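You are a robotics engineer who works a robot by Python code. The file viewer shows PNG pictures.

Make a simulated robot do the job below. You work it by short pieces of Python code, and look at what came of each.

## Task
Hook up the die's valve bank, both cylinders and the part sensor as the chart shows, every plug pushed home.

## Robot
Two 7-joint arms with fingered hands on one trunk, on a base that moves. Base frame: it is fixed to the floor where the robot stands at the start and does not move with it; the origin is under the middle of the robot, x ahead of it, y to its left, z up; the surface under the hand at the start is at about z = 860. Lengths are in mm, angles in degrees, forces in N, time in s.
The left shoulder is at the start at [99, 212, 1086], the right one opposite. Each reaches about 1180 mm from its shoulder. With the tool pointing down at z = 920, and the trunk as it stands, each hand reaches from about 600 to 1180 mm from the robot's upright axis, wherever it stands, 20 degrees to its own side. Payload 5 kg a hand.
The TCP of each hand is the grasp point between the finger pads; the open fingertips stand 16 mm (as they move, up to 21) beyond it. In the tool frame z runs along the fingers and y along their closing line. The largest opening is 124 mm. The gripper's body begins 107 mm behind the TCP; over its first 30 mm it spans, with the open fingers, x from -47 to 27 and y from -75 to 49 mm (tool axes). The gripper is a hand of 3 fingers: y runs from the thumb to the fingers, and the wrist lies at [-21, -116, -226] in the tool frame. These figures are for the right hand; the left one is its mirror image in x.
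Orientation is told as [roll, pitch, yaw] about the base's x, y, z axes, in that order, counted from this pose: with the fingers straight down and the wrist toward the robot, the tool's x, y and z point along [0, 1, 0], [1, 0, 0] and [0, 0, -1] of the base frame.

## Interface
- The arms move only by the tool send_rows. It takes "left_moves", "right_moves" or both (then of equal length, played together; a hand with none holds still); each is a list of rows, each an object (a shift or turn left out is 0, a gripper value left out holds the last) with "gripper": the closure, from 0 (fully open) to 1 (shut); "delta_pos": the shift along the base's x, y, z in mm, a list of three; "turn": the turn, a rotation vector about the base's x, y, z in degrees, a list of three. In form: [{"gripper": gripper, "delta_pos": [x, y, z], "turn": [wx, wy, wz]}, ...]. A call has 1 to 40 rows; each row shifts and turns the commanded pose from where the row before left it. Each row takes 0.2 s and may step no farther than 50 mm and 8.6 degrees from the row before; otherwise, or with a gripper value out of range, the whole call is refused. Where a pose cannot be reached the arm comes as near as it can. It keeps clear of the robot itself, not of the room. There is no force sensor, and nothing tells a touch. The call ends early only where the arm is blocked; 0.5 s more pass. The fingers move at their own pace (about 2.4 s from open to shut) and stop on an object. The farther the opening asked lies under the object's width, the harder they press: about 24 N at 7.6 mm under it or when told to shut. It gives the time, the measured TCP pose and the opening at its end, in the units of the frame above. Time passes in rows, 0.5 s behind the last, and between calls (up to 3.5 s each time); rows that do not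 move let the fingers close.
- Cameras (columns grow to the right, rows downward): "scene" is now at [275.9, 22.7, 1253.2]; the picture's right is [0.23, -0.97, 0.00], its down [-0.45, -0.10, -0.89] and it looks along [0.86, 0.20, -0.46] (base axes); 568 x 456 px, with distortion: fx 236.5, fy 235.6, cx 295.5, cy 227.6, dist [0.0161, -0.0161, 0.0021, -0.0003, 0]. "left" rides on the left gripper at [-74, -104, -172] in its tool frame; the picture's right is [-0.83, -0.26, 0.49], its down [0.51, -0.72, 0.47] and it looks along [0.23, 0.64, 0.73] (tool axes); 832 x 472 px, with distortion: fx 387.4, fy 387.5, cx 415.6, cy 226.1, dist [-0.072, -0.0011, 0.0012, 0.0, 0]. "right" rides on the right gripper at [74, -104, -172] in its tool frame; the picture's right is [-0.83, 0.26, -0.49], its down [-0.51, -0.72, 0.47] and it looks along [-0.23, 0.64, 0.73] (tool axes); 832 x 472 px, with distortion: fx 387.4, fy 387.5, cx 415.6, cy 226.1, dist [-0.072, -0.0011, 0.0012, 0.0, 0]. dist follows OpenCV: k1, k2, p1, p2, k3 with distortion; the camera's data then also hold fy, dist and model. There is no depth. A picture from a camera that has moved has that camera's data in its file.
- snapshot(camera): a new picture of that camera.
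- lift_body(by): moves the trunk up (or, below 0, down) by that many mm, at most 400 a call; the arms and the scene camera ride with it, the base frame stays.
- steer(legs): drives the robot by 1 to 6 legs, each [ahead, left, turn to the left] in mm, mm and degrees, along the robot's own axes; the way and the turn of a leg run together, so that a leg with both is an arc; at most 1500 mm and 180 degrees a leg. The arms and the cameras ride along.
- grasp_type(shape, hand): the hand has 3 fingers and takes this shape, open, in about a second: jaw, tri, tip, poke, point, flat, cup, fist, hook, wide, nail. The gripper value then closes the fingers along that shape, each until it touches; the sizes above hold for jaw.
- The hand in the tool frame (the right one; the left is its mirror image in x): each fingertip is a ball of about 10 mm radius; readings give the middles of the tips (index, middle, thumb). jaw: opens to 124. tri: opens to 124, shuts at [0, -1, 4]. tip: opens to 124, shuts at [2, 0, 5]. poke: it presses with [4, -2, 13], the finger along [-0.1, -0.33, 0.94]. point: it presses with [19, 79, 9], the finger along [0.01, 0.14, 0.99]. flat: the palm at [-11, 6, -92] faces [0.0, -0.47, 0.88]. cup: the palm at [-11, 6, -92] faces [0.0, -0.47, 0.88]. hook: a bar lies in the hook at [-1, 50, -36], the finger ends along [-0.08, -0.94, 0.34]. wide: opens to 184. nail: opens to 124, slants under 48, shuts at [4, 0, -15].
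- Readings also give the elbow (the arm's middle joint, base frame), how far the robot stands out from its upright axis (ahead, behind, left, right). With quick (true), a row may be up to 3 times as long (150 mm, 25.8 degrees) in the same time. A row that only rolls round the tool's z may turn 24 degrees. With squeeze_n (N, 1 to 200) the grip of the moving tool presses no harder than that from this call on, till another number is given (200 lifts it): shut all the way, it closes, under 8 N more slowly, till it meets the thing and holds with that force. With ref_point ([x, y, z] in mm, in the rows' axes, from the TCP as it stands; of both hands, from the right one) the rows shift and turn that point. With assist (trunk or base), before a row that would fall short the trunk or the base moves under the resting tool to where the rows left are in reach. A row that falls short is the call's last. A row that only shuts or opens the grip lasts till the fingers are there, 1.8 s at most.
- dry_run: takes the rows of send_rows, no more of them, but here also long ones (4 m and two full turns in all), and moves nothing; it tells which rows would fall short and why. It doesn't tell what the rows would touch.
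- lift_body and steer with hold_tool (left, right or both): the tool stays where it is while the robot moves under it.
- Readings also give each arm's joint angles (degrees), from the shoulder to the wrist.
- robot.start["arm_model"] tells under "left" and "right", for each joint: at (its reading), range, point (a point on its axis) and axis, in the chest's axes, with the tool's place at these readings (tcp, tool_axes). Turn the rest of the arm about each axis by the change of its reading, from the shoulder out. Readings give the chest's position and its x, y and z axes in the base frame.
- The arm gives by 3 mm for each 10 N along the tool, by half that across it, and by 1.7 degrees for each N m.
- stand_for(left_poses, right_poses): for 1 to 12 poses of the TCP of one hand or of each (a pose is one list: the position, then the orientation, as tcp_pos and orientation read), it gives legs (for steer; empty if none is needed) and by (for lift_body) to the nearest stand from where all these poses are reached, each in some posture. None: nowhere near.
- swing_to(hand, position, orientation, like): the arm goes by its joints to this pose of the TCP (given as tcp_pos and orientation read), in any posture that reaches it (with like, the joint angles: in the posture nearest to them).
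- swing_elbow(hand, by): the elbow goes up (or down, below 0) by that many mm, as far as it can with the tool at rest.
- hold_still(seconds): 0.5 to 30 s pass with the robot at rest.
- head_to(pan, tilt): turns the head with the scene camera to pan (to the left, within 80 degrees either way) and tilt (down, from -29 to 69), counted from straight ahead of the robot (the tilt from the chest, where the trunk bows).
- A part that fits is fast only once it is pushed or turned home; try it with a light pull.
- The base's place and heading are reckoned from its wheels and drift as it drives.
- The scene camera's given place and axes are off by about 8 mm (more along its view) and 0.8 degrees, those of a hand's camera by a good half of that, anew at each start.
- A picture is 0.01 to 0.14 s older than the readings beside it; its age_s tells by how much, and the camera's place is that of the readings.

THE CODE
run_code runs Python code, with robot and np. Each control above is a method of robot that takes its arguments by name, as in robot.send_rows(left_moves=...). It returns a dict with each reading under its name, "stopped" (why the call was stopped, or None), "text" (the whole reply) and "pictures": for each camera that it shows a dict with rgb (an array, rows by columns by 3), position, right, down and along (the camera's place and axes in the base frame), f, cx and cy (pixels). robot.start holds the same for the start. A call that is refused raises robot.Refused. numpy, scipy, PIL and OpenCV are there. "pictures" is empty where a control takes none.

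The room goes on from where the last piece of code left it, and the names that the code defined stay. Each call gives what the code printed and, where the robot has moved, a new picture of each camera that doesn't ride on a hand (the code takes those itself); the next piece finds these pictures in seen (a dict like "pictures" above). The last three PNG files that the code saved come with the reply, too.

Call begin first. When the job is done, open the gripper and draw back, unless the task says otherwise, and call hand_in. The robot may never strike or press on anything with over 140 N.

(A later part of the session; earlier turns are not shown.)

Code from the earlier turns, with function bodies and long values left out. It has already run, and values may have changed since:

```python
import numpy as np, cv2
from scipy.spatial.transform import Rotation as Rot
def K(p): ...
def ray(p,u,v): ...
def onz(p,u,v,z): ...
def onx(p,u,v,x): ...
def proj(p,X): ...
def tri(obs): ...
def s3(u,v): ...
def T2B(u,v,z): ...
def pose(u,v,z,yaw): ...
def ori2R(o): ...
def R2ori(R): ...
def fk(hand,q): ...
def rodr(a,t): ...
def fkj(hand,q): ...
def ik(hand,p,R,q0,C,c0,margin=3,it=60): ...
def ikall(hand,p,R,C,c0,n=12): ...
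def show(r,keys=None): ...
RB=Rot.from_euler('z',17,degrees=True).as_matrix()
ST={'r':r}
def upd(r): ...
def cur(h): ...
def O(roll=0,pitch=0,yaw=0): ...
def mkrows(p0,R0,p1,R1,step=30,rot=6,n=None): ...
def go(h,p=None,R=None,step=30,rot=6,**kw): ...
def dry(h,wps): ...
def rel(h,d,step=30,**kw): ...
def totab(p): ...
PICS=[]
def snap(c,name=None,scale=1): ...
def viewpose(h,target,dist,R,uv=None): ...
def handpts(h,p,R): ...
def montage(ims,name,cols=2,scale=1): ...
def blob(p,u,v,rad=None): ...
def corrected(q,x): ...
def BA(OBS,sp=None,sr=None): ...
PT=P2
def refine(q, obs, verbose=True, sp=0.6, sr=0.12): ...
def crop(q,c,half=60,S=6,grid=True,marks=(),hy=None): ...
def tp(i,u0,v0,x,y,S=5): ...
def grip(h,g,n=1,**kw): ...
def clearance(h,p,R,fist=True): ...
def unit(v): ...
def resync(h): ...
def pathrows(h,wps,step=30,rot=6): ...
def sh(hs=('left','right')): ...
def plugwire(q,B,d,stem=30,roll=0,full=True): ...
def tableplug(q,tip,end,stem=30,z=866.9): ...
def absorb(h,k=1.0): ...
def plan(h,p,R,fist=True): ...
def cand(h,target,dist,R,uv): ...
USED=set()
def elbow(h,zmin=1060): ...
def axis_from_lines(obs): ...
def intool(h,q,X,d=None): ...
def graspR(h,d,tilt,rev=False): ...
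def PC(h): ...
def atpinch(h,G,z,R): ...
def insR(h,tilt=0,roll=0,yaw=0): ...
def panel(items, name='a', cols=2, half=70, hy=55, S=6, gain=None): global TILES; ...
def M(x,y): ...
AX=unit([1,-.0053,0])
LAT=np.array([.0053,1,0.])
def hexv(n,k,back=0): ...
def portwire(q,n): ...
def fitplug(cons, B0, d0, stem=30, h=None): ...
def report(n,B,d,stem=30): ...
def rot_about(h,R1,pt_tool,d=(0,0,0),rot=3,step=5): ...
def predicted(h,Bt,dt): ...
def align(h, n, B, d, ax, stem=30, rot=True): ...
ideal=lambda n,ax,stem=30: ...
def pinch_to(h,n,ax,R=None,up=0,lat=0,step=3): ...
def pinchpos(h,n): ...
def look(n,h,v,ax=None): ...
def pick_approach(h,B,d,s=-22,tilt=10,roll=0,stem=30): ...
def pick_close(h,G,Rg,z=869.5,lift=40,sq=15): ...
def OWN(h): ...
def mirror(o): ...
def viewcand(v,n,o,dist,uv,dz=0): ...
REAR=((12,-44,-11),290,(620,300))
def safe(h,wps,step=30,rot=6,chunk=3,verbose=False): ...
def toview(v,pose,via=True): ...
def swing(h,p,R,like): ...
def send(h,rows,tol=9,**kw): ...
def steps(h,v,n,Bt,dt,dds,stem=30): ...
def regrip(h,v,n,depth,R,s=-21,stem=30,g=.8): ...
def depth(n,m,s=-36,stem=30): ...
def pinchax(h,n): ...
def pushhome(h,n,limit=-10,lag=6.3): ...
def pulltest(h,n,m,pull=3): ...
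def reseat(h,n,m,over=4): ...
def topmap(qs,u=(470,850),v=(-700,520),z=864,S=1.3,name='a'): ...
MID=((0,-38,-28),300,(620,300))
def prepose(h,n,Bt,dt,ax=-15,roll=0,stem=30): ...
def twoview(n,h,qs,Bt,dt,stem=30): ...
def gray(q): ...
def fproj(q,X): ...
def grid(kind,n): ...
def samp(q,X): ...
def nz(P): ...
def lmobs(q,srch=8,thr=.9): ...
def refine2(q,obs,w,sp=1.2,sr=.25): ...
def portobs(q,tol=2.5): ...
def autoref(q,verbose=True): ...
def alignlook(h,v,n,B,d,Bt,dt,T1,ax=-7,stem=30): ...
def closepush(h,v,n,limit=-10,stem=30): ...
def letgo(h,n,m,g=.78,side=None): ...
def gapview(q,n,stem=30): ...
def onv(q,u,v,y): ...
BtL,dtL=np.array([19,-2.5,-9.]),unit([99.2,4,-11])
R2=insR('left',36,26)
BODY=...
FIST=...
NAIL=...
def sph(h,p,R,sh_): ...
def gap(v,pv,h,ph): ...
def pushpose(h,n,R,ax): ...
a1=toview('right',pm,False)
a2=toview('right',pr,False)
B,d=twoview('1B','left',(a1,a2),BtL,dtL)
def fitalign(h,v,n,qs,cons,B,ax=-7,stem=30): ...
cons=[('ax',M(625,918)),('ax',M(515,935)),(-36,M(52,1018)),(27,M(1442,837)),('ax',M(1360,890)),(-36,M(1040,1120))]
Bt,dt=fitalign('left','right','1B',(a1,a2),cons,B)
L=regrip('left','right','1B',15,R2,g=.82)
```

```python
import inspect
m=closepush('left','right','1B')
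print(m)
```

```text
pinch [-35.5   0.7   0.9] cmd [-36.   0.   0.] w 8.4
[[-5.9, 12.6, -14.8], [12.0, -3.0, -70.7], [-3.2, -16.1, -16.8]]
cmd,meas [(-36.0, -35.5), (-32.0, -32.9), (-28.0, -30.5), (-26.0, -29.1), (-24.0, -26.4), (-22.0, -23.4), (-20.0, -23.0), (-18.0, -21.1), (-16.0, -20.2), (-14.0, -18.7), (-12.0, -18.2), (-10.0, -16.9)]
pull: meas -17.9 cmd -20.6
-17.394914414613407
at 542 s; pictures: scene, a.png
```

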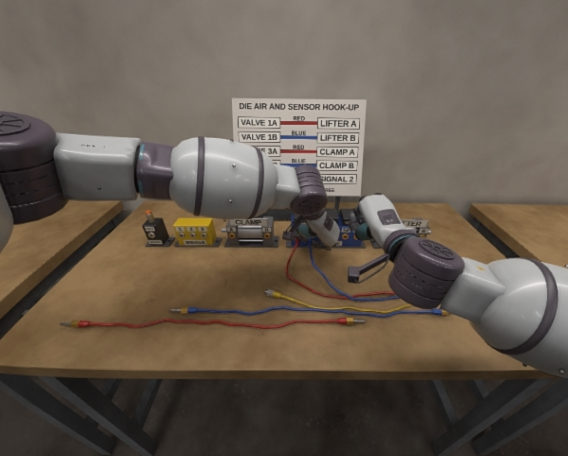

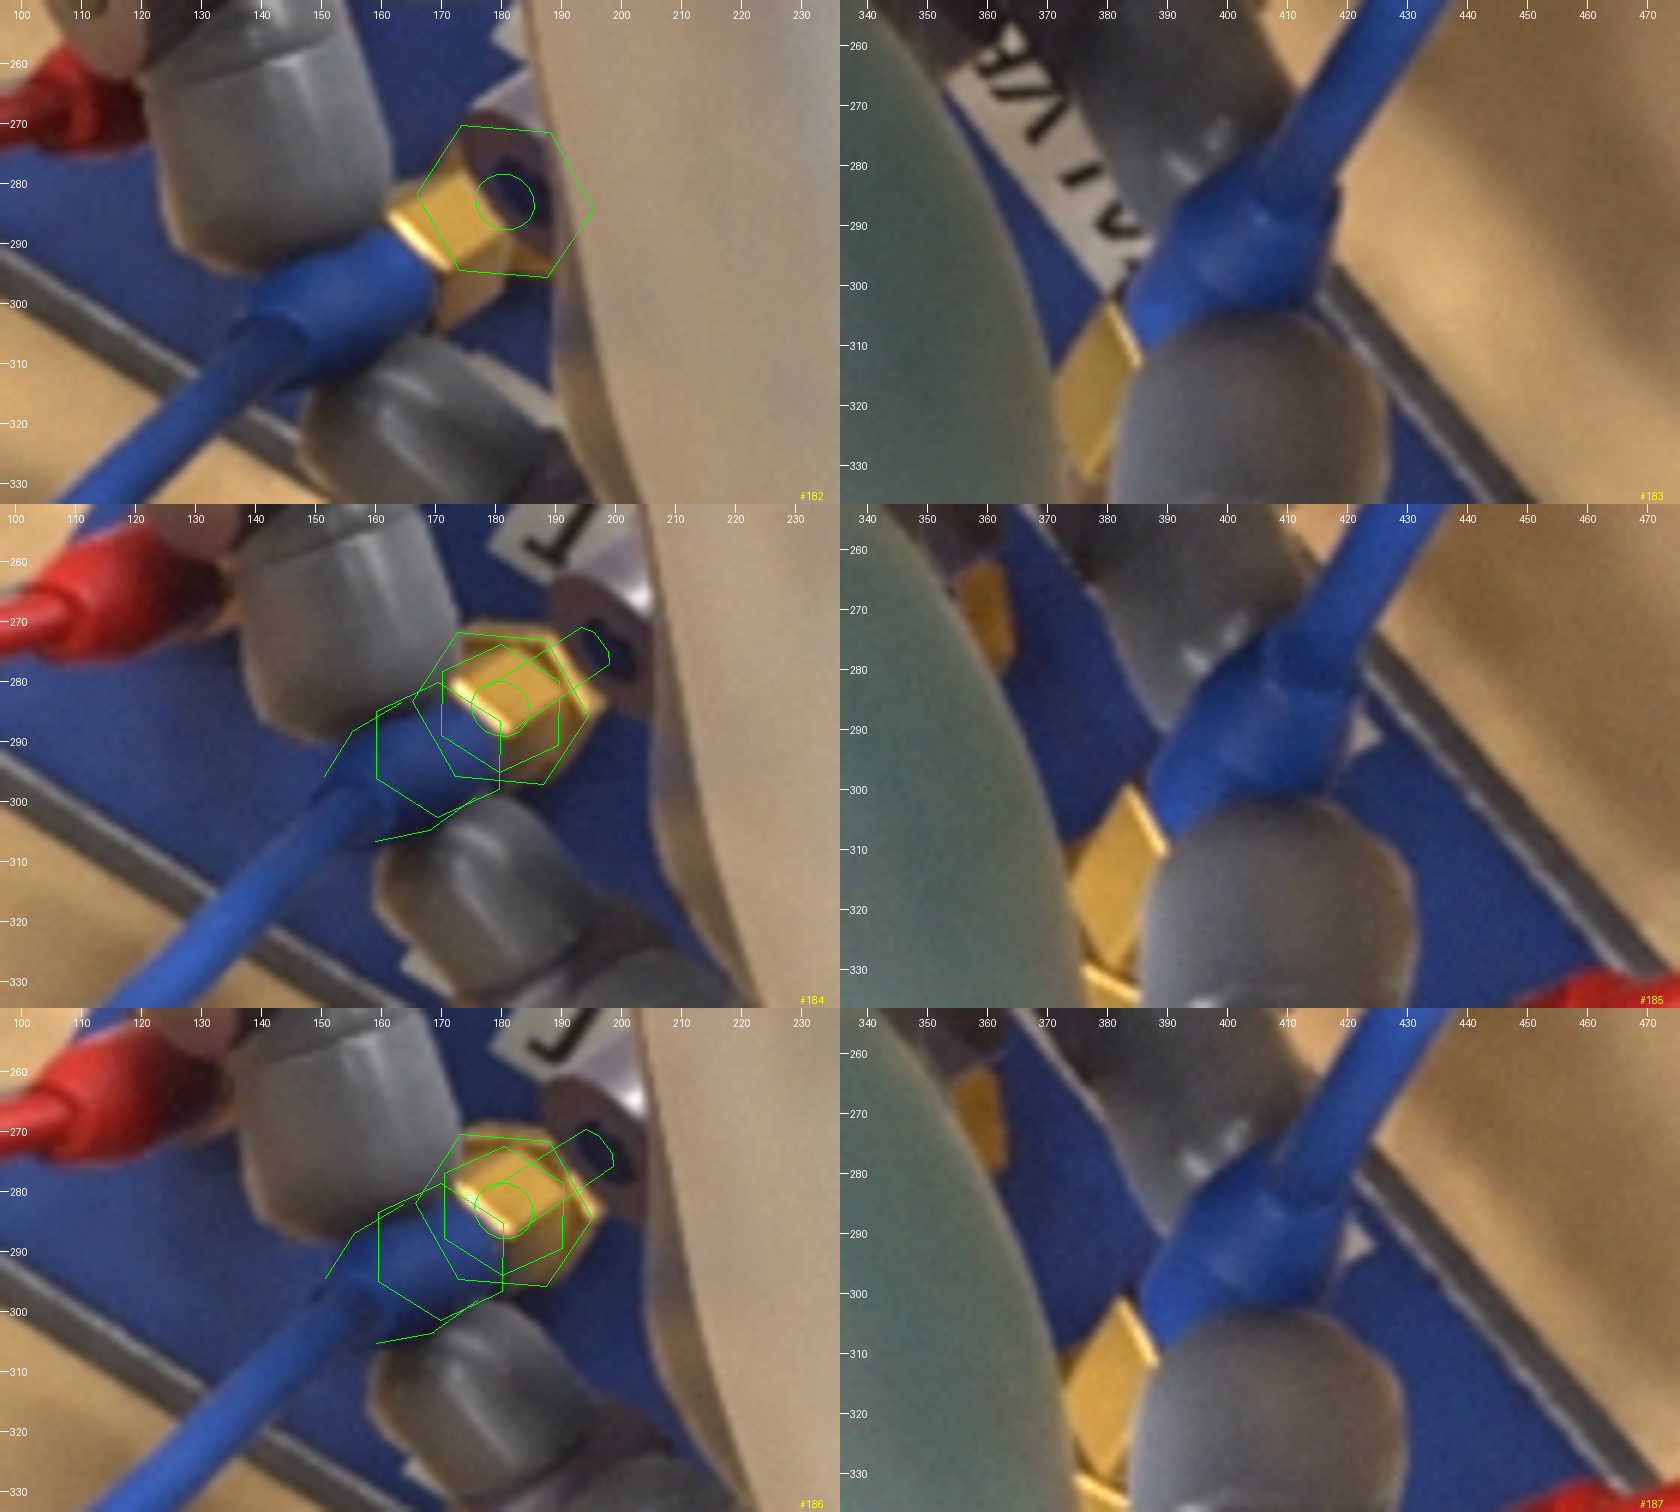

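```python
print(MID,REAR,PT,AX,LAT)
sh()
```

```text
((0, -38, -28), 300, (620, 300)) ((12, -44, -11), 290, (620, 300)) {'1A': array([ 830.3, -190.8,  909.2]), '1B': array([ 830. , -226.8,  909.3]), '2A': array([ 829.7, -264.7,  909.3]), '2B': array([ 829.5, -300.6,  909.4]), '3A': array([ 829.3, -338.5,  909.4]), '3B': array([ 829.1, -374.4,  909.5]), 'CA': array([831.7,  11.2, 909.1]), 'CB': array([831. , -96.8, 909.1]), 'LA': array([ 828.4, -468. ,  909.6]), 'LB': array([ 828.5, -575.6,  909.4]), 'S1': array([832.6, 166.1, 908.9]), 'S2': array([832.4, 132.1, 908.9]), 'S3': array([832.2,  98.1, 909. ]), 'SO': array([832.4, 257.1, 909.2])} [ 1. -0.  0.] [0. 1. 0.]
left [ 824.4 -223.   900.2] [ 35.8  25.8 -90. ] err [ 2.6 -0.   0.9] [-0.2  0.2  0.1] w 9.1 elb [ 533.  183. 1247.] q567 [69.0, -51.8, -26.1]
right [ 743.7 -352.  1014. ] [ -6.  -44.9   6.1] err [-0.5 -1.9 -2.5] [-0.   0.1  0.1] w 0.0 elb [ 312. -769. 1037.] q567 [-6.3, -69.1, 73.3]
at 542 s; pictures: none, as the robot has not moved
```

```python
letgo('left','1B',m,g=.8);sh()
rel('left',[-20,60,30],step=20)
a=toview('right',viewcand('right','1B',(-12,-22,-45),330,(620,300)),False)
panel(gapview(a,'1B')+gapview(a,'1A'),half=45,hy=30,S=9)
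```

```text
seat: meas -19.3 cmd -12.4
left [ 788.3 -181.2  982.9] [ 35.8  26.  -90. ] err [0.8 1.8 1.6] [0.  0.2 0.1] w 26.8 elb [ 507.  238. 1294.] q567 [74.4, -55.9, -27.0]
right [ 745.5 -350.8 1014.5] [ -6.  -45.    6.1] err [ 1.3 -0.6 -2. ] [0.  0.  0.1] w 0.0 elb [ 313. -771. 1037.] q567 [-5.8, -69.3, 73.1]
[ 12. -22.  45.] tcp [ 871.2 -350.3 1015.4] az/el [69.6 45.9] clr [155.8  45.8  76.6] ik 0 [ 395. -740. 1157.]
elbow z [1078, 1128, 1145, 1136]
pic 188 lm 86 ['3A'] corr [-1.74, 0.8, 0.47, -0.06, 0.22, -0.03]
at 556 s; pictures: scene, a.png
```

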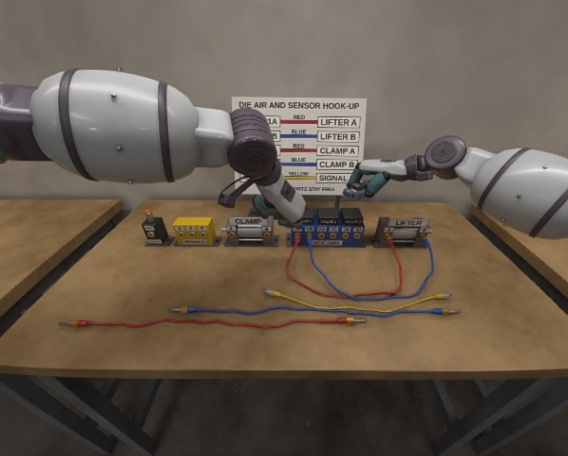

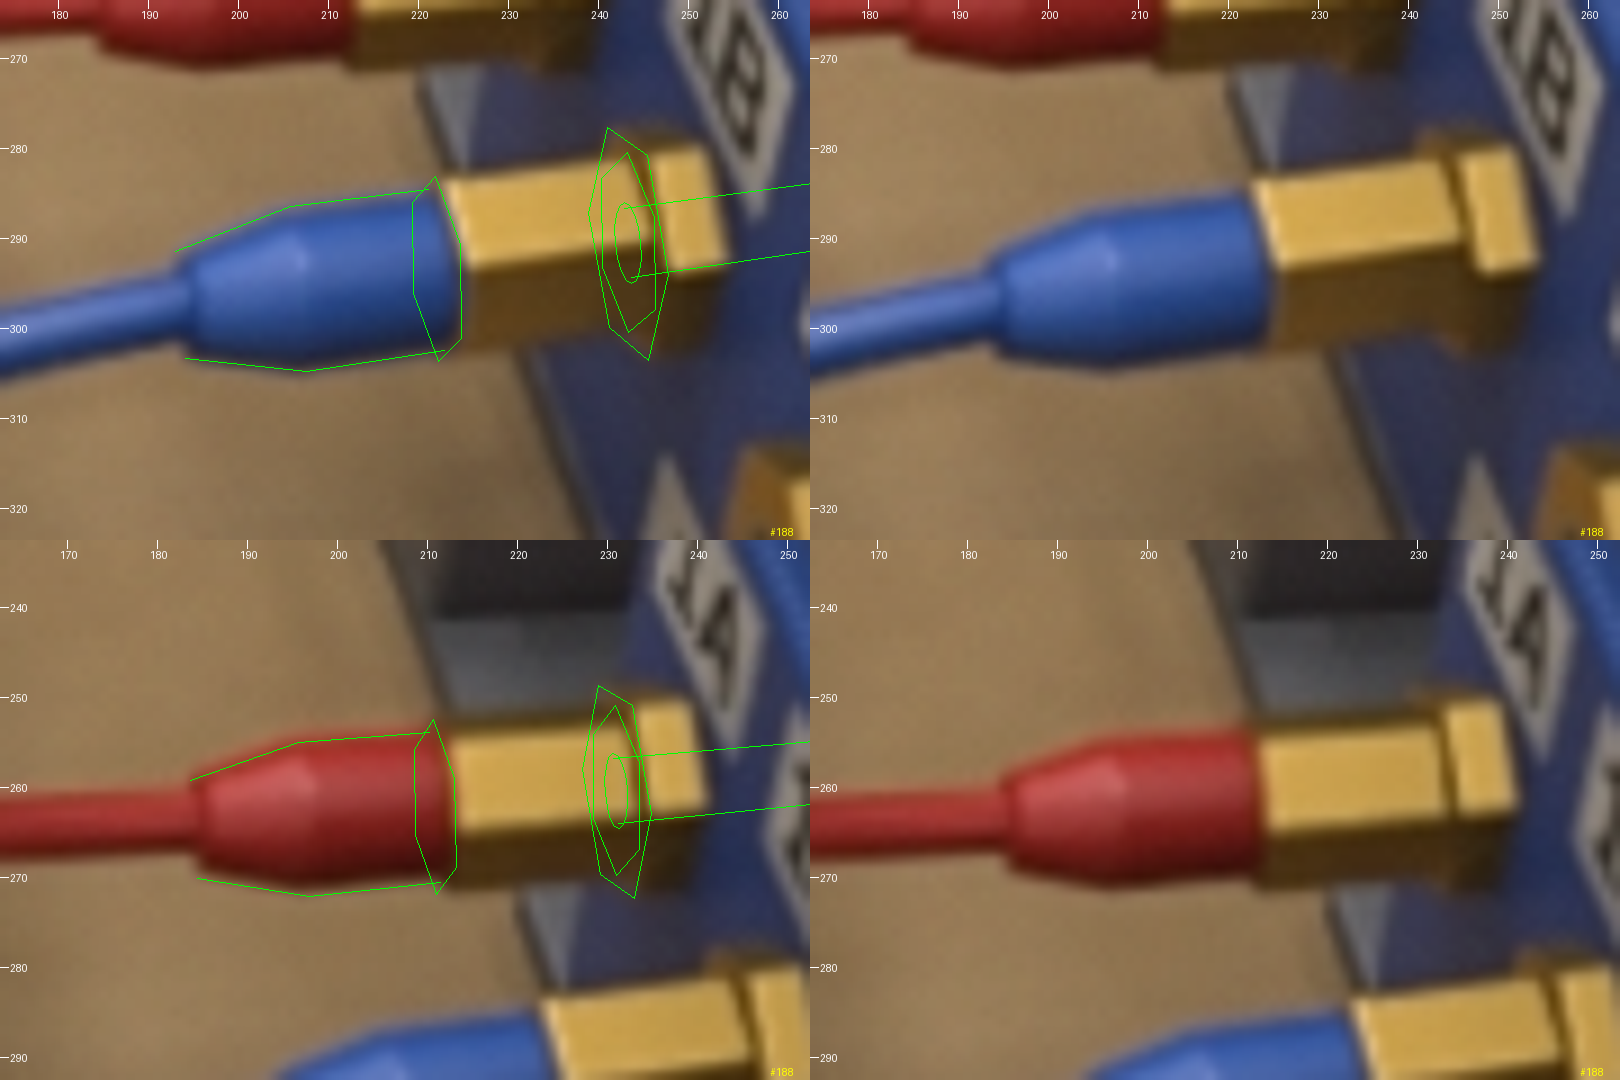

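```python
safe('right',[((780,-450,1040),O(6,-10,20)),((660,-620,990),O(0,0,0))],verbose=True)
safe('left',[((700,-80,1000),O(15,10,-45)),((665,-40,960),O(0,0,0))],verbose=True)
sh()
ql=autoref(snap('left','b',1.5));qr=autoref(snap('right'))
qs=snap('scene')
topmap([qs,qr],name='c')
panel([(ql,(655,-110,867)),(qr,(645,-555,867))],half=80,hy=55,cols=1)
```

```text
elbow z [1184, 1203, 1197, 1198, 1198]
elbow z [1305, 1295, 1291, 1273, 1263, 1244, 1237]
left [666.3 -36.9 961.4] [-0.2 -0.2 -0.4] err [1.3 3.1 1.4] [-0.2 -0.2 -0.4] w 26.8 elb [ 397.  395. 1238.] q567 [54.4, -74.6, 81.6]
right [ 659.3 -622.5  989. ] [-0.2 -0.1  0.2] err [-0.7 -2.5 -1. ] [-0.2 -0.1  0.2] w 0.0 elb [ 156. -854. 1198.] q567 [68.8, -61.9, 38.4]
pic 189 lm 54 ['2A', 'CB'] corr [-0.1, 0.8, -0.74, -0.2, -0.01, -0.12]
pic 190 lm 49 ['3A', '3B'] corr [-0.83, -1.26, 0.49, -0.06, 0.02, -0.03]
at 570 s; pictures: scene, b.png, c.png, a.png
```

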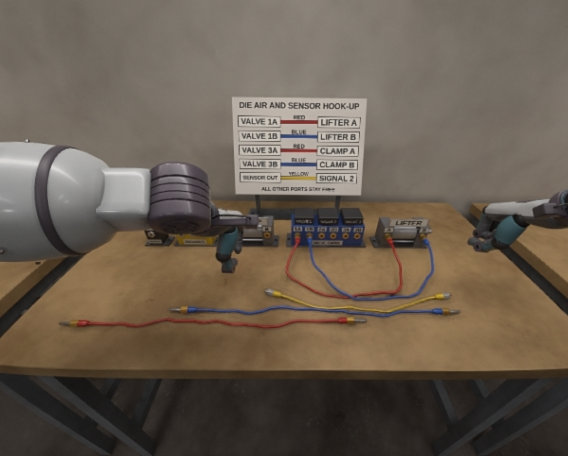

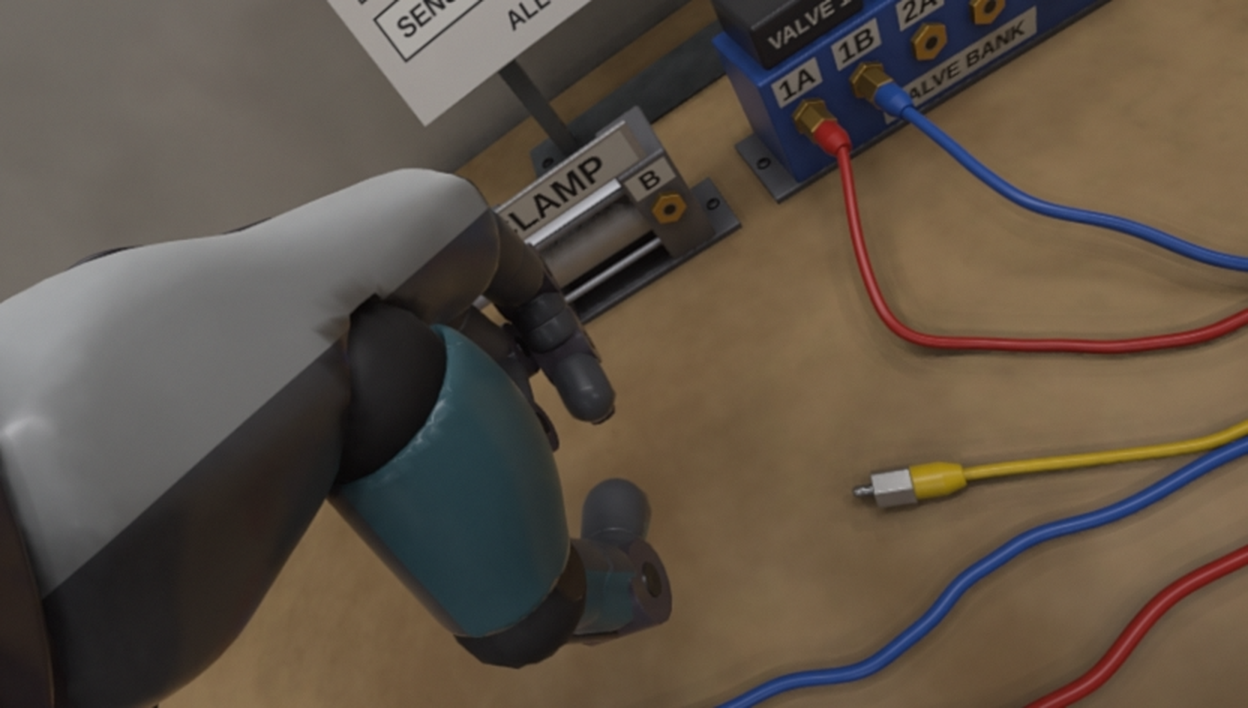

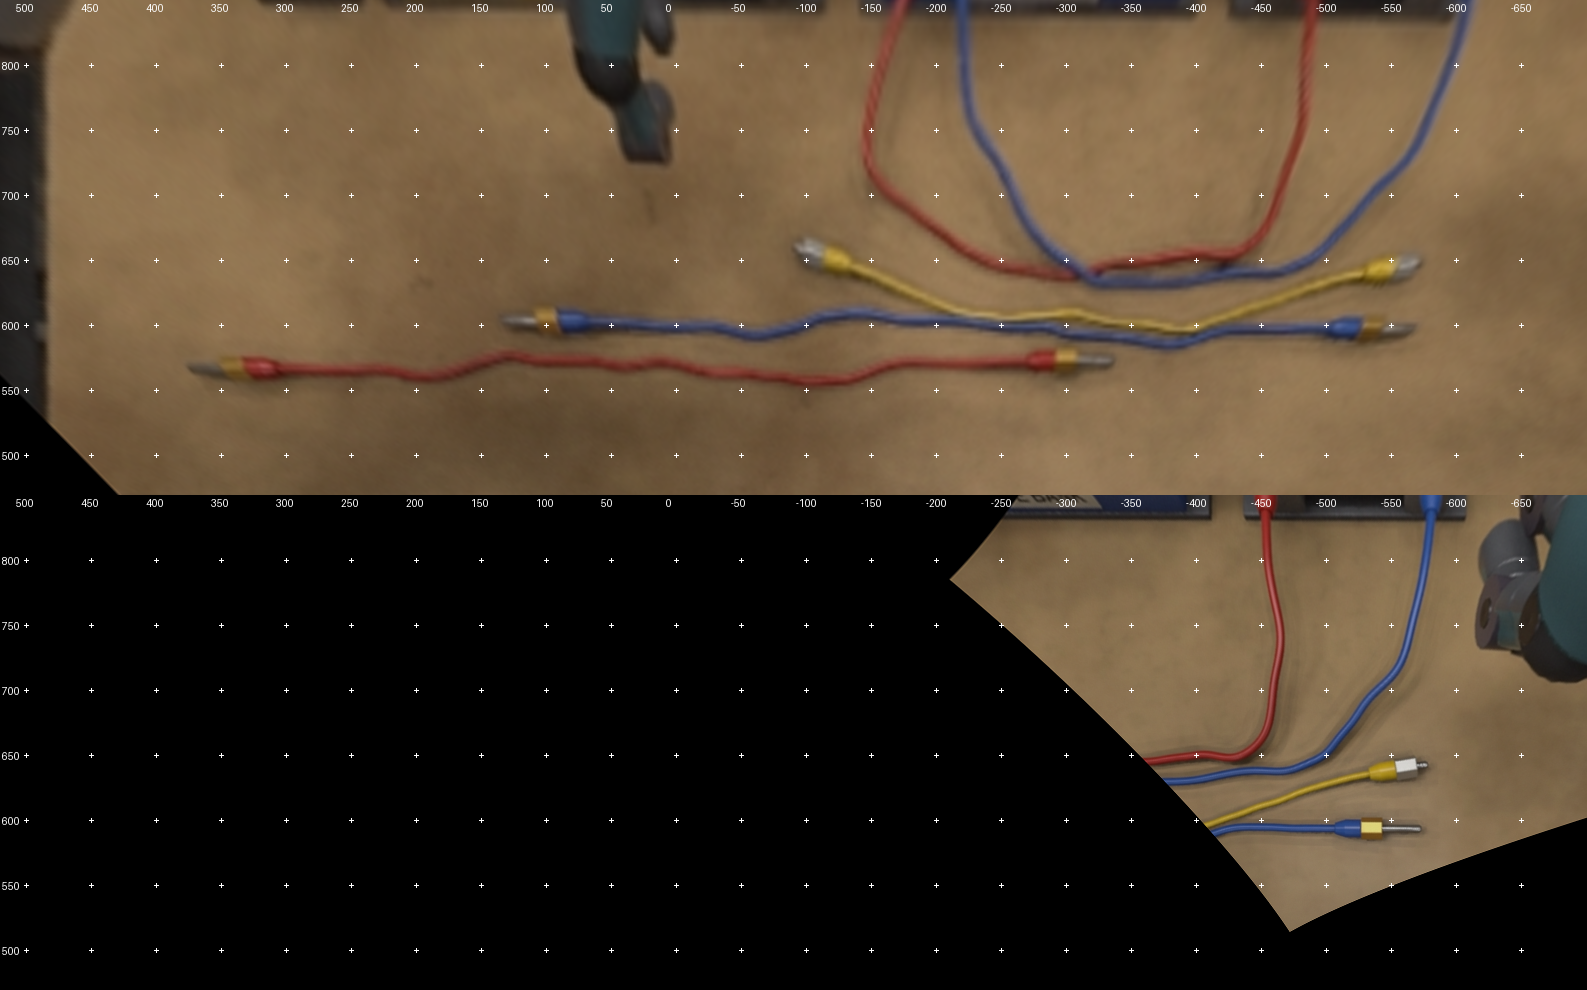

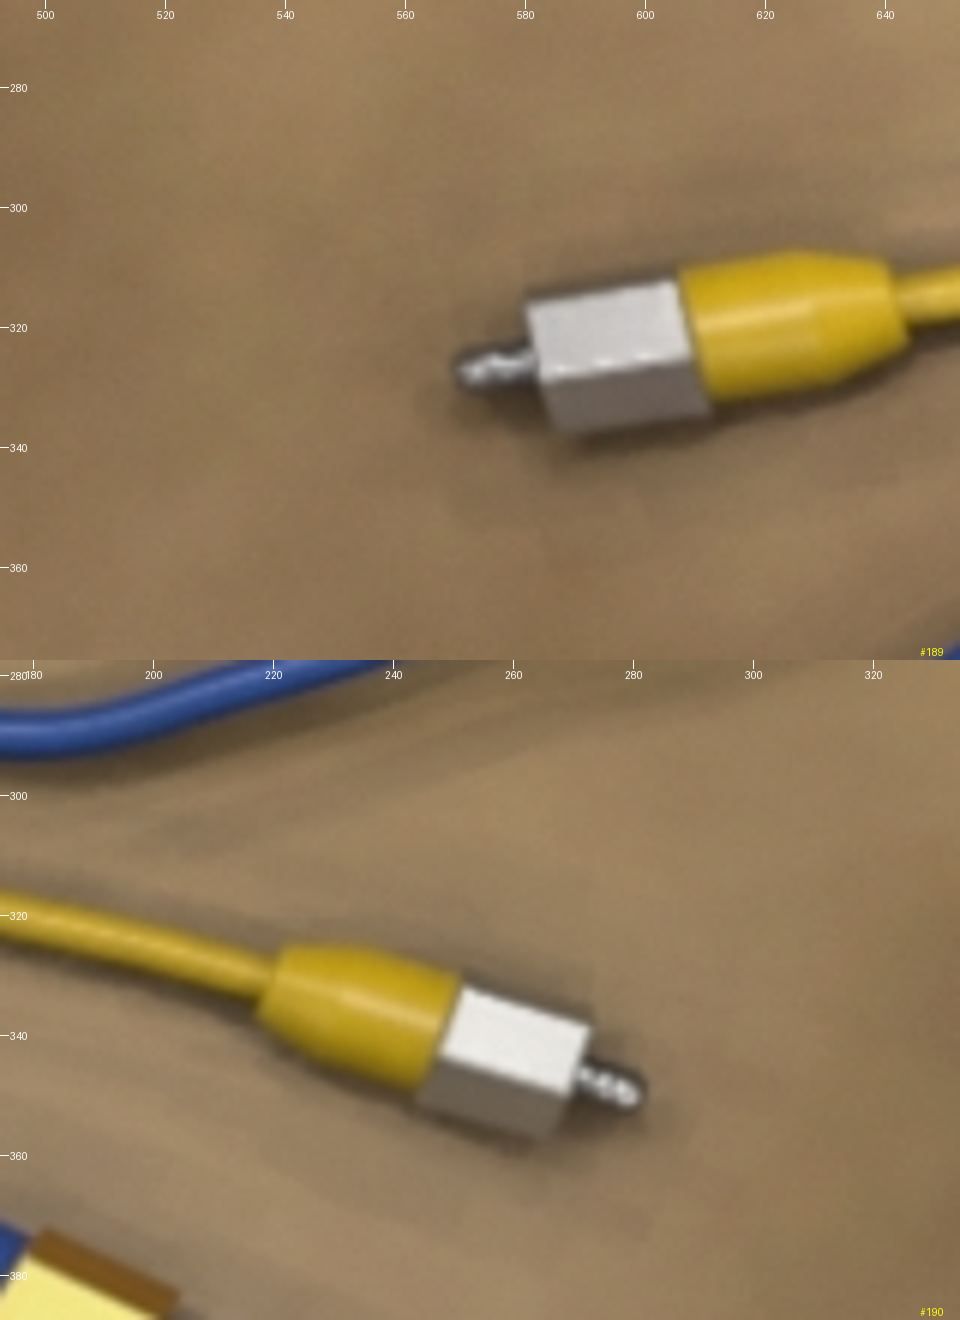

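```python
for q,pts in ((ql,[(452,368),(537,362),(688,337),(897,303)]),(qr,[(648,1095),(578,1075),(440,1040),(268,982)])):
    X=[onz(*M(*p),866.9) for p in pts];print(np.array(X),[round(float(np.linalg.norm(X[i+1]-X[i])),1) for i in range(3)])
safe('left',[((730,290,960),O(0,-10,0))],verbose=True)
q=autoref(snap('left','b',1.5))
panel([(q,PT['SO'],portwire(q,'SO')),(q,PT['S2'],portwire(q,'S2'))],half=70,hy=55)
```

```text
[[ 652.9 -105.   866.9]
 [ 649.3 -113.2  866.9]
 [ 644.4 -128.2  866.9]
 [ 637.8 -147.9  866.9]] [9.0, 15.7, 20.8]
[[ 642.8 -578.   866.9]
 [ 641.3 -569.5  866.9]
 [ 637.8 -553.4  866.9]
 [ 635.  -533.2  866.9]] [8.7, 16.5, 20.4]
elbow z [1229, 1217, 1208, 1201]
pic 192 lm 53 ['CA', 'S1', 'S2', 'S3', 'SO'] corr [0.03, 1.49, -0.24, -0.04, -0.01, 0.04]
at 574 s; pictures: scene, b.png, a.png
```

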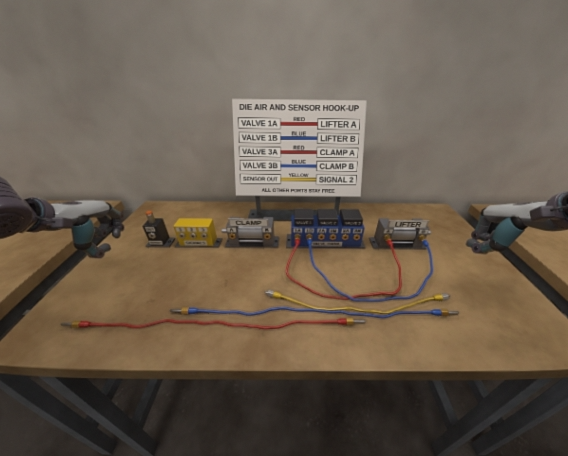

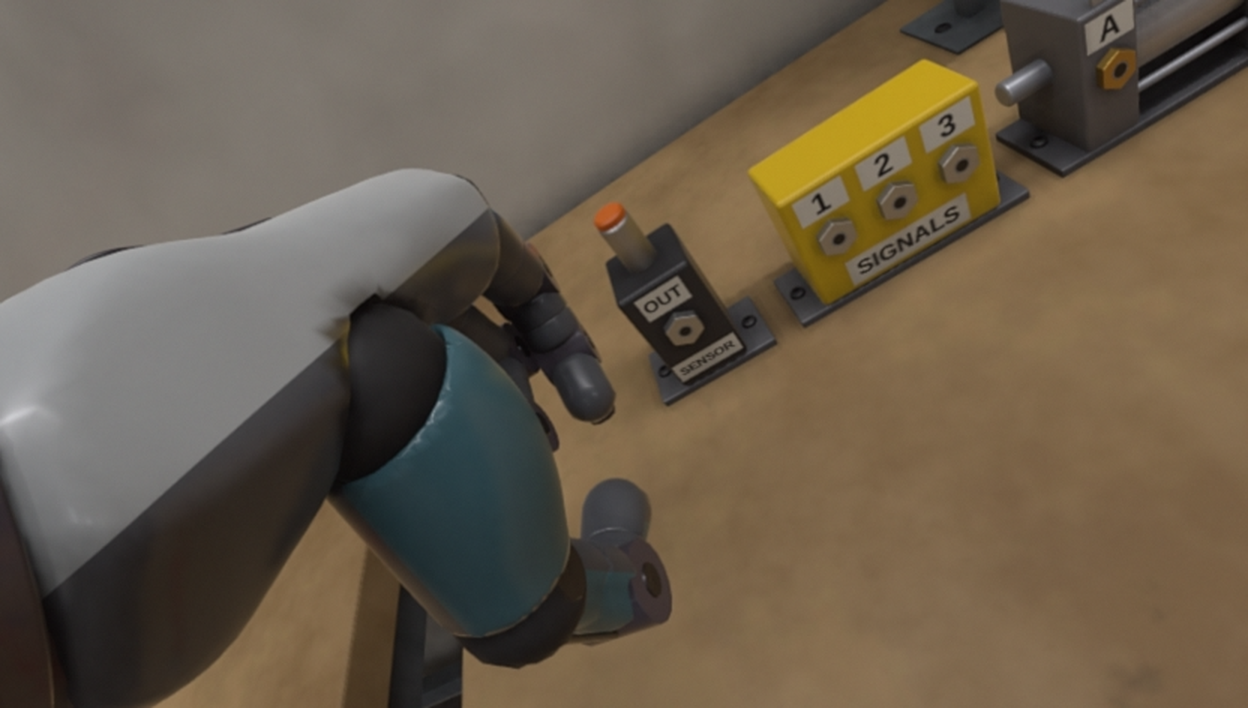

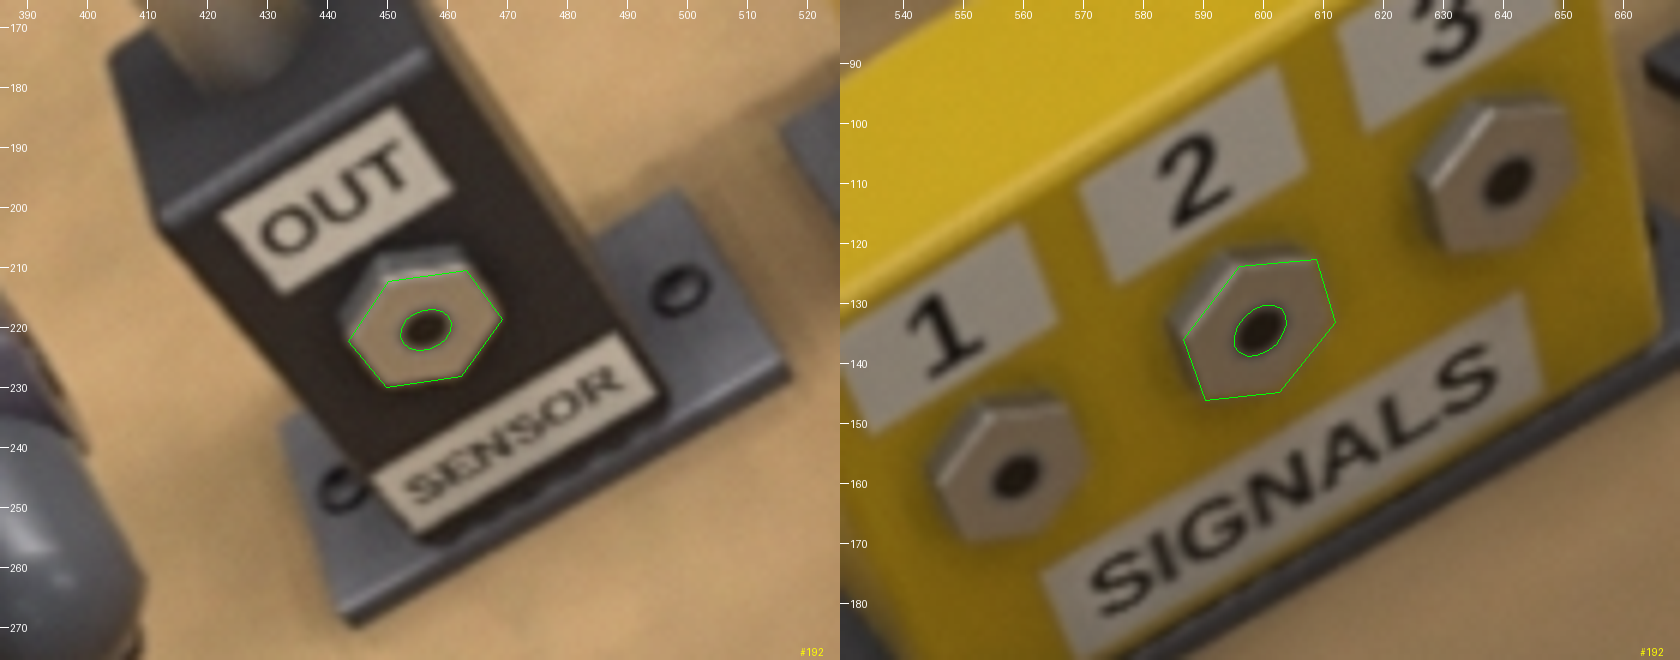

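```python
print([(j['range']) for j in robot.start['arm_model']['left']['joints']] if 'joints' in robot.start['arm_model']['left'] else robot.start['arm_model']['left'])
print(NAIL,FIST,BODY)
r=ST['r'];C=RB.T@np.array(r['chest axes']).T;c0=RB.T@np.array(r['chest position']);print(c0,C)
for h,n in (('left','S2'),('left','SO'),('right','S2'),('right','3A'),('left','CA')):
  for roll in (-20,0,20):
    R=Rot.from_euler('x',roll,degrees=True).as_matrix()@graspR(h,[1,0,0],0,rev=True);p=PT[n]-AX*22-R@PC(h)+[0,0,8]
    e,el,q=plan(h,p,R);print(h,n,roll,R2ori(R),round(e,1),el.round(0),np.round(q))
# geometry of the signals box
q=PICS[192]
for nm,px in (('box top-left',(752/1.5,172/1.5)),('box top-right',(975/1.5,85/1.5)),('sens TL',(621/1.5,303/1.5)),('sens TR',(686/1.5,262/1.5))):
    print(nm,onx(q,*px,838))
```

```text
{'at': [107.94, 52.5, -26.4, 117.19, 67.69, -115.17, 41.81], 'range': [[-66.0, 170.0], [-23.0, 147.0], [-147.0, 147.0], [2.0, 144.0], [-164.0, 164.0], [-115.0, 115.0], [-172.0, 172.0]], 'point': [[20.0, 127.9, 0.0], [20.0, 211.7, 0.0], [103.1, 325.6, 26.9], [299.2, 581.6, 124.2], [288.8, 517.2, 254.6], [225.3, 336.1, 485.5], [277.9, 336.1, 469.6]], 'axis': [[0.0, -1.0, 0.0], [-0.308, 0.0, 0.9514], [-0.5791, -0.7934, -0.1875], [0.8131, -0.5452, -0.2041], [0.2114, 0.6032, -0.769], [-0.1931, -0.7455, -0.6379], [-0.9571, 0.0, 0.2898]], 'slides': [False, False, False, False, False, False, False], 'tcp': [451.8, 314.7, 371.8], 'tool_axes': [[-0.0001, 1.0, -0.0001], [0.8074, 0.0001, 0.5899], [0.5899, -0.0001, -0.8074]]}
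[((10, 45, -92), 15), ((-18, 40, -92), 15), ((8, 52, -65), 13), ((5, 56, -40), 14), ((-16, 33, -60), 14), ((-16, 31, -39), 14), ((4, 34, -17), 13), ((4, -45, -58), 17), ((4, -42, -28), 14), ((4, 0, -14), 20)] [((10, 40, -85), 15), ((-18, 40, -85), 15), ((10, 38, -45), 14), ((-16, 38, -45), 14), ((0, 5, -55), 24), ((12, -30, -55), 18), ((20, -8, -30), 14), ((27, 20, -23), 12)] [((74, -104, -172), 30), ((45, -85, -165), 14), ((-21, -116, -226), 62), ((-10, -80, -180), 42), ((-3, -50, -150), 36), ((-3, -20, -125), 33), ((8, 15, -103), 24), ((-16, 15, -103), 24), ((5, -42, -88), 27)]
[  59.4 -170.6 1211.6] [[ 0.9  0.   0.5]
 [-0.   1.  -0. ]
 [-0.5 -0.   0.9]]
left S2 -20 [ 0. 20. 90.] 0.1 [ 433.  363. 1187.] [118.  46. -93.  88.  76. -97. 131.]
left S2 0 [ 0.  0. 90.] 0.4 [ 465.  321. 1169.] [ 115.   40.  -92.   88.   61. -112.  134.]
left S2 20 [  0. -20.  90.] 0.1 [ 506.  253. 1242.] [ 128.   30. -118.   86.   65. -113.  142.]
left SO -20 [ 0. 20. 90.] 0.2 [ 386.  408. 1196.] [120.  54. -95.  84.  76. -93. 120.]
left SO 0 [ 0.  0. 90.] 0.0 [ 416.  380. 1183.] [ 117.   49.  -95.   87.   59. -105.  125.]
left SO 20 [  0. -20.  90.] 0.1 [ 451.  342. 1197.] [ 121.   43. -107.   86.   50. -114.  130.]
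right S2 -20 [  0. -20. -90.] 79.8 [ 506. -171. 1173.] [ 117.  -22. -100.   44.   65. -114.  146.]
right S2 0 [  0.   0. -90.] 46.4 [ 503. -171. 1145.] [ 112.  -22.  -83.   37.   57. -114.  146.]
right S2 20 [  0.  20. -90.] 0.1 [ 506. -176. 1148.] [ 112.  -21.  -79.   35.   64. -106.  144.]
right 3A -20 [  0. -20. -90.] 0.1 [ 542. -482. 1260.] [ 129.   16. -121.   80.   77. -114.  149.]
right 3A 0 [  0.   0. -90.] 0.0 [ 516. -574. 1182.] [ 118.   28.  -96.   85.   68. -114.  144.]
right 3A 20 [  0.  20. -90.] 0.1 [ 483. -629. 1138.] [ 110.   35.  -81.   88.   71. -106.  140.]
left CA -20 [ 0. 20. 90.] 0.0 [ 482.  298. 1174.] [ 116.   37.  -90.   88.   76. -101.  141.]
left CA 0 [ 0.  0. 90.] 0.0 [ 513.  242. 1184.] [ 118.   29.  -96.   85.   68. -113.  143.]
left CA 20 [  0. -20.  90.] 0.0 [ 540.  153. 1257.] [ 129.   17. -121.   81.   75. -114.  148.]
box top-left [838.  188.5 965.8]
box top-right [838.   80.5 941.2]
sens TL [838.  275.5 942.6]
sens TR [838.  236.6 942.6]
at 574 s; pictures: none, as the robot has not moved
```

```python
B=np.array([649.4,-113.0,866.9]);d=unit([15.1,42.9,0])
safe('left',[((680,100,975),O(0,0,0)),((650,-100,960),O(0,0,-15))],verbose=True)
G,Rg,q0=pick_approach('left',B,d,s=-22,tilt=10)
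panel([(q0,B-10*d,plugwire(q0,B,d,9)+[proj(q0,[G,G+[0,0,20]])])],half=110,hy=80,cols=1)
print(ST['r']['left_fingertips'])
```

```text
elbow z [1212, 1211, 1220, 1225, 1226]
left [ 647.1 -128.1  871.2] [  9.8   0.  -19.3] err [ 1.9 -0.1  0.1] [-0.2  0.1  0.1] w 26.8 elb [ 467.  321. 1194.] q567 [43.7, -74.1, 73.7]
[[-5.1, 21.7, -15.4], [11.9, -4.4, -56.6], [-3.3, -24.2, -15.7]]
at 583 s; pictures: scene, a.png
```

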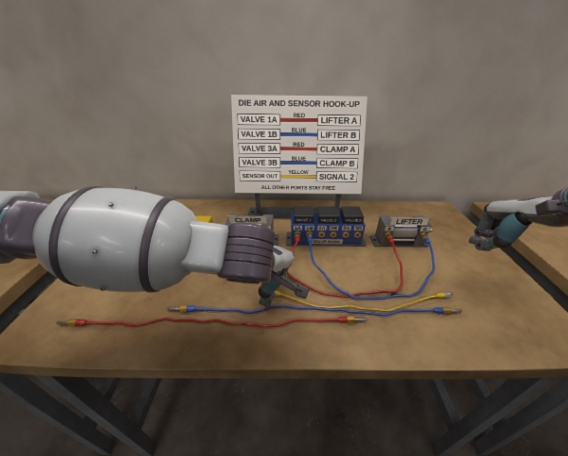

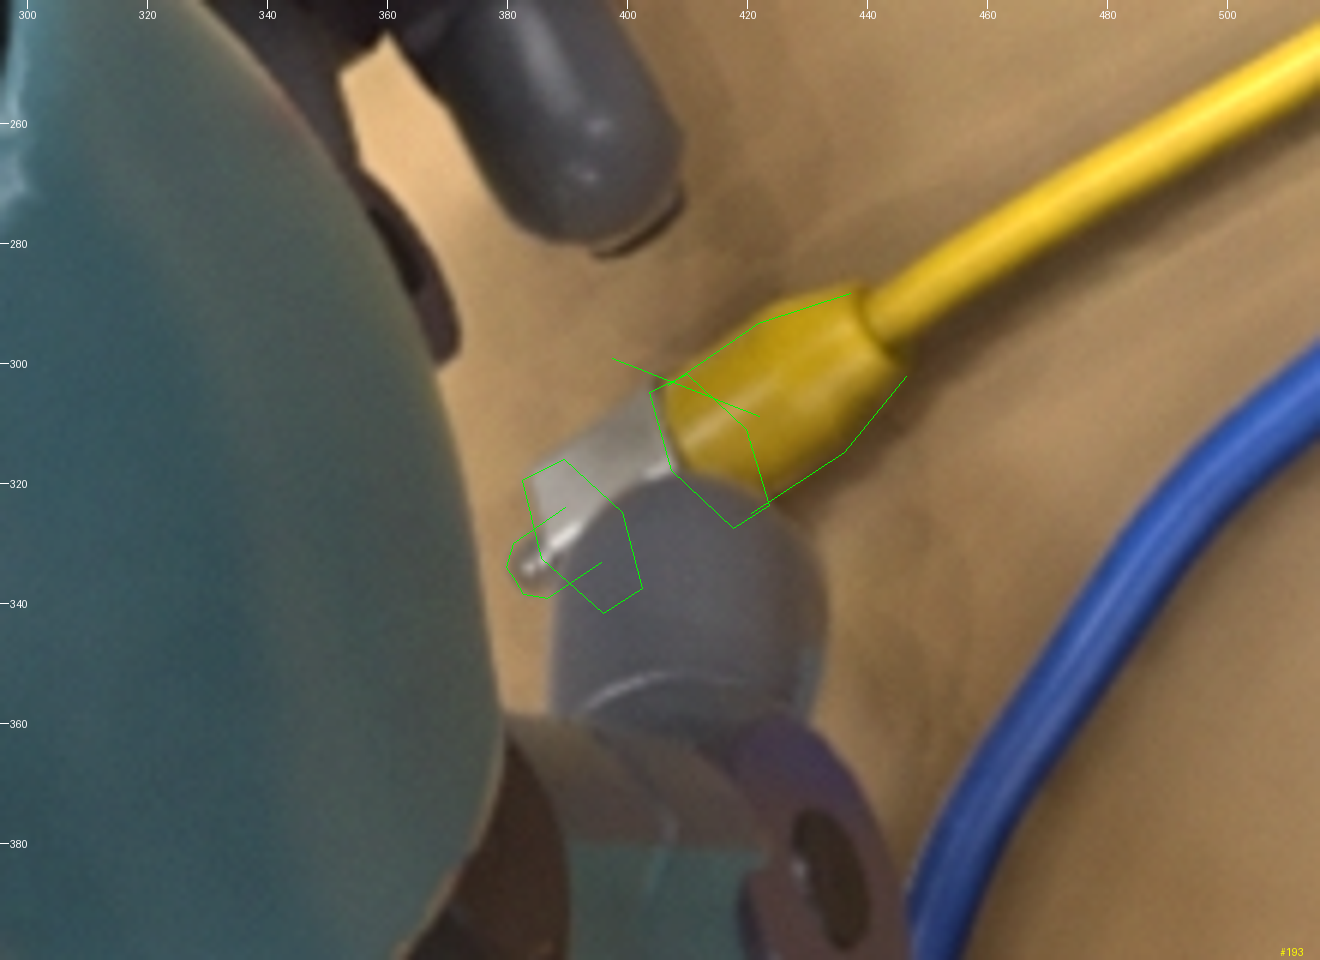

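```python
q1,q2=pick_close('left',G,Rg,lift=40)
Bl,dl=q2['pose']['left'][0]+q2['pose']['left'][1]@BtL,q2['pose']['left'][1]@dtL
panel([(q1,OWN('left'),plugwire(q1,B,d,9)),(q2,OWN('left'),plugwire(q2,Bl,dl,9))],half=70,hy=55)
print(BtL,dtL)
```

```text
left [ 646.8 -127.8  856.7] [  9.8  -0.1 -19.3] err [1.6 0.2 2.1] [-0.2 -0.   0.1] w 25.7 elb [ 466.  321. 1182.] q567 [41.8, -73.7, 74.1]
widths 11.0 10.9 8.0 [[-5.4, 13.4, -14.5], [13.2, -3.1, -71.4], [-4.7, -16.5, -16.4]]
left [ 645.8 -127.9  894.6] [  9.8   0.  -19.3] err [0.6 0.1 0. ] [-0.2  0.1  0.1] w 8.0 elb [ 469.  325. 1210.] q567 [45.9, -74.7, 72.8]
[19.  -2.5 -9. ] [ 1.   0.  -0.1]
at 589 s; pictures: scene, a.png
```

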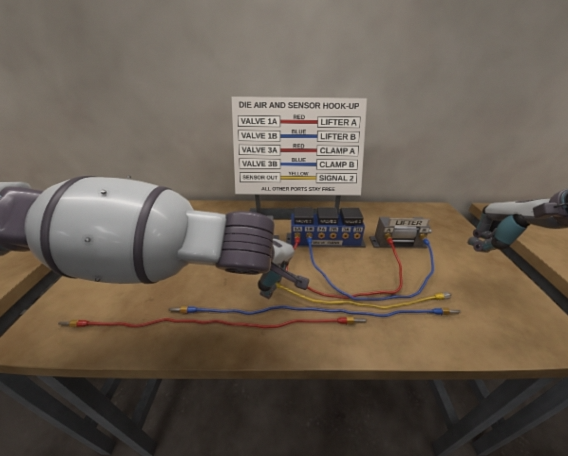

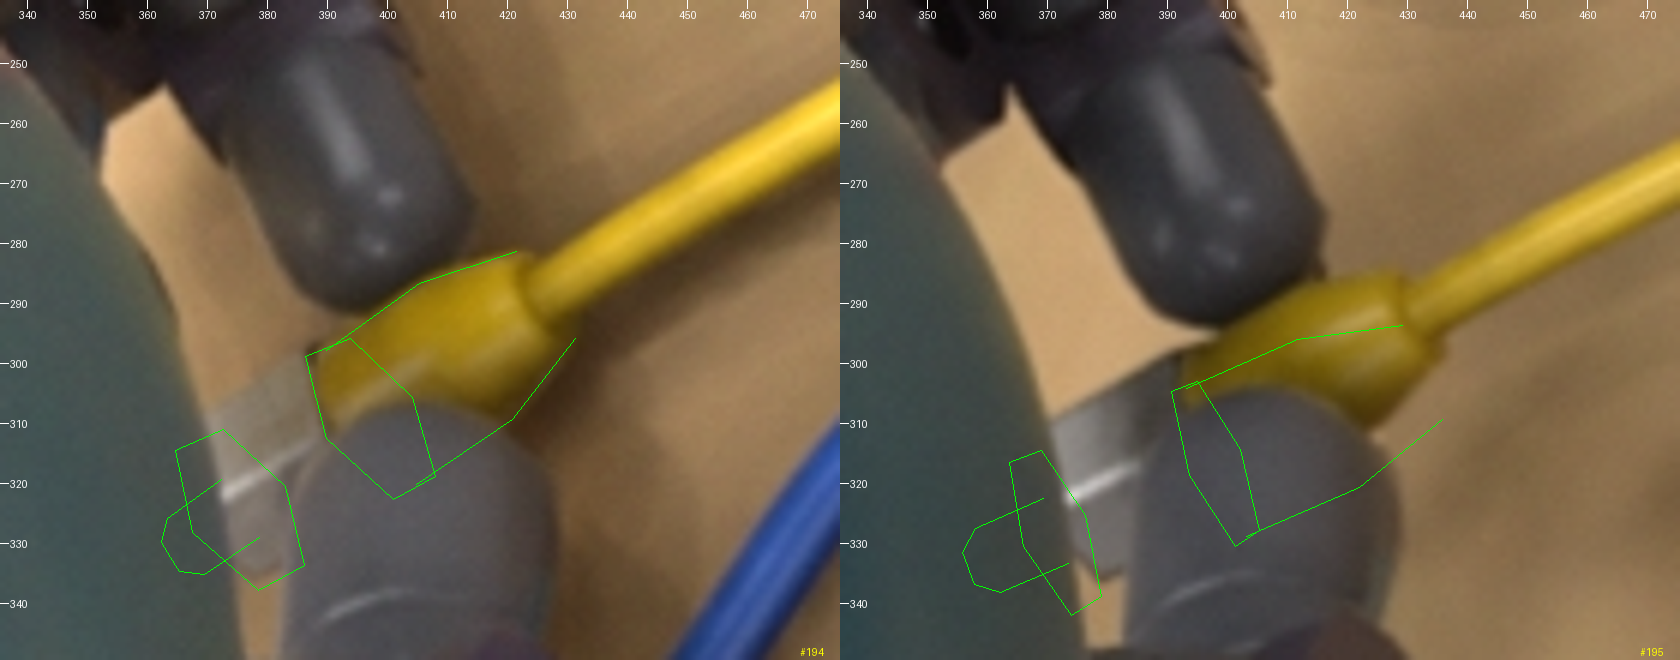

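```python
Ry=graspR('left',[0,1,0],5)
send('left',pathrows('left',[((650,-60,905),Ry),((650,120,910),Ry)],step=12,rot=4));sh('left')
qa=refine(snap('left'),[])
send('left',pathrows('left',[((655,220,915),graspR('left',[.3,1,0],5))],step=12,rot=4));sh('left')
qb=refine(snap('left'),[])
panel([(qa,OWN('left')),(qb,OWN('left'))],half=70,hy=45)
topmap([snap('scene')],name='c')
Bt=np.array([18,-1,-10.]);dt=unit([1,0,0])
ph=prepose('left','SO',Bt,dt,ax=-18,stem=9)
for o,dist,uv in (MID,REAR,((0,-38,-45),300,(620,300)),((6,-45,-20),300,(650,300))):
    pv=viewcand('right','SO',o,dist,uv);print(gap('right',pv,'left',ph))
```

```text
left [651.1 121.2 910.9] [ 4.9 -0.1 -0.4] err [1.1 1.2 0.9] [-0.1 -0.1 -0.4] w 7.6 elb [ 275.  478. 1206.] q567 [49.2, -68.0, 66.3]
left [655.3 221.8 916.2] [  5.    0.  -16.9] err [0.3 1.8 1.2] [ 0.  -0.  -0.2] w 7.6 elb [ 185.  508. 1199.] q567 [64.5, -51.6, 30.0]
[ -0. -38.  28.] tcp [ 804.7  137.9 1003. ] az/el [34.6 33.2] clr [133.2  50.8 150.7] ik 0 [ 548. -428. 1118.]
40
[-12. -44.  11.] tcp [ 751.8  165.7 1005.3] az/el [ 4.4 27.2] clr [130.6  90.4 203.8] ik 0 [ 546. -292. 1147.]
25
[  0. -38.  45.] tcp [ 839.8  141.7 1003. ] az/el [51.6 33.2] clr [133.2  26.4 116.8] ik 0 [ 544. -454. 1111.]
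44
[ -6. -45.  20.] tcp [ 776.1  132.  1009.6] az/el [23.1 28.1] clr [134.5  74.7 183.4] ik 0 [ 551. -390. 1122.]
44
at 596 s; pictures: scene, a.png, c.png
```

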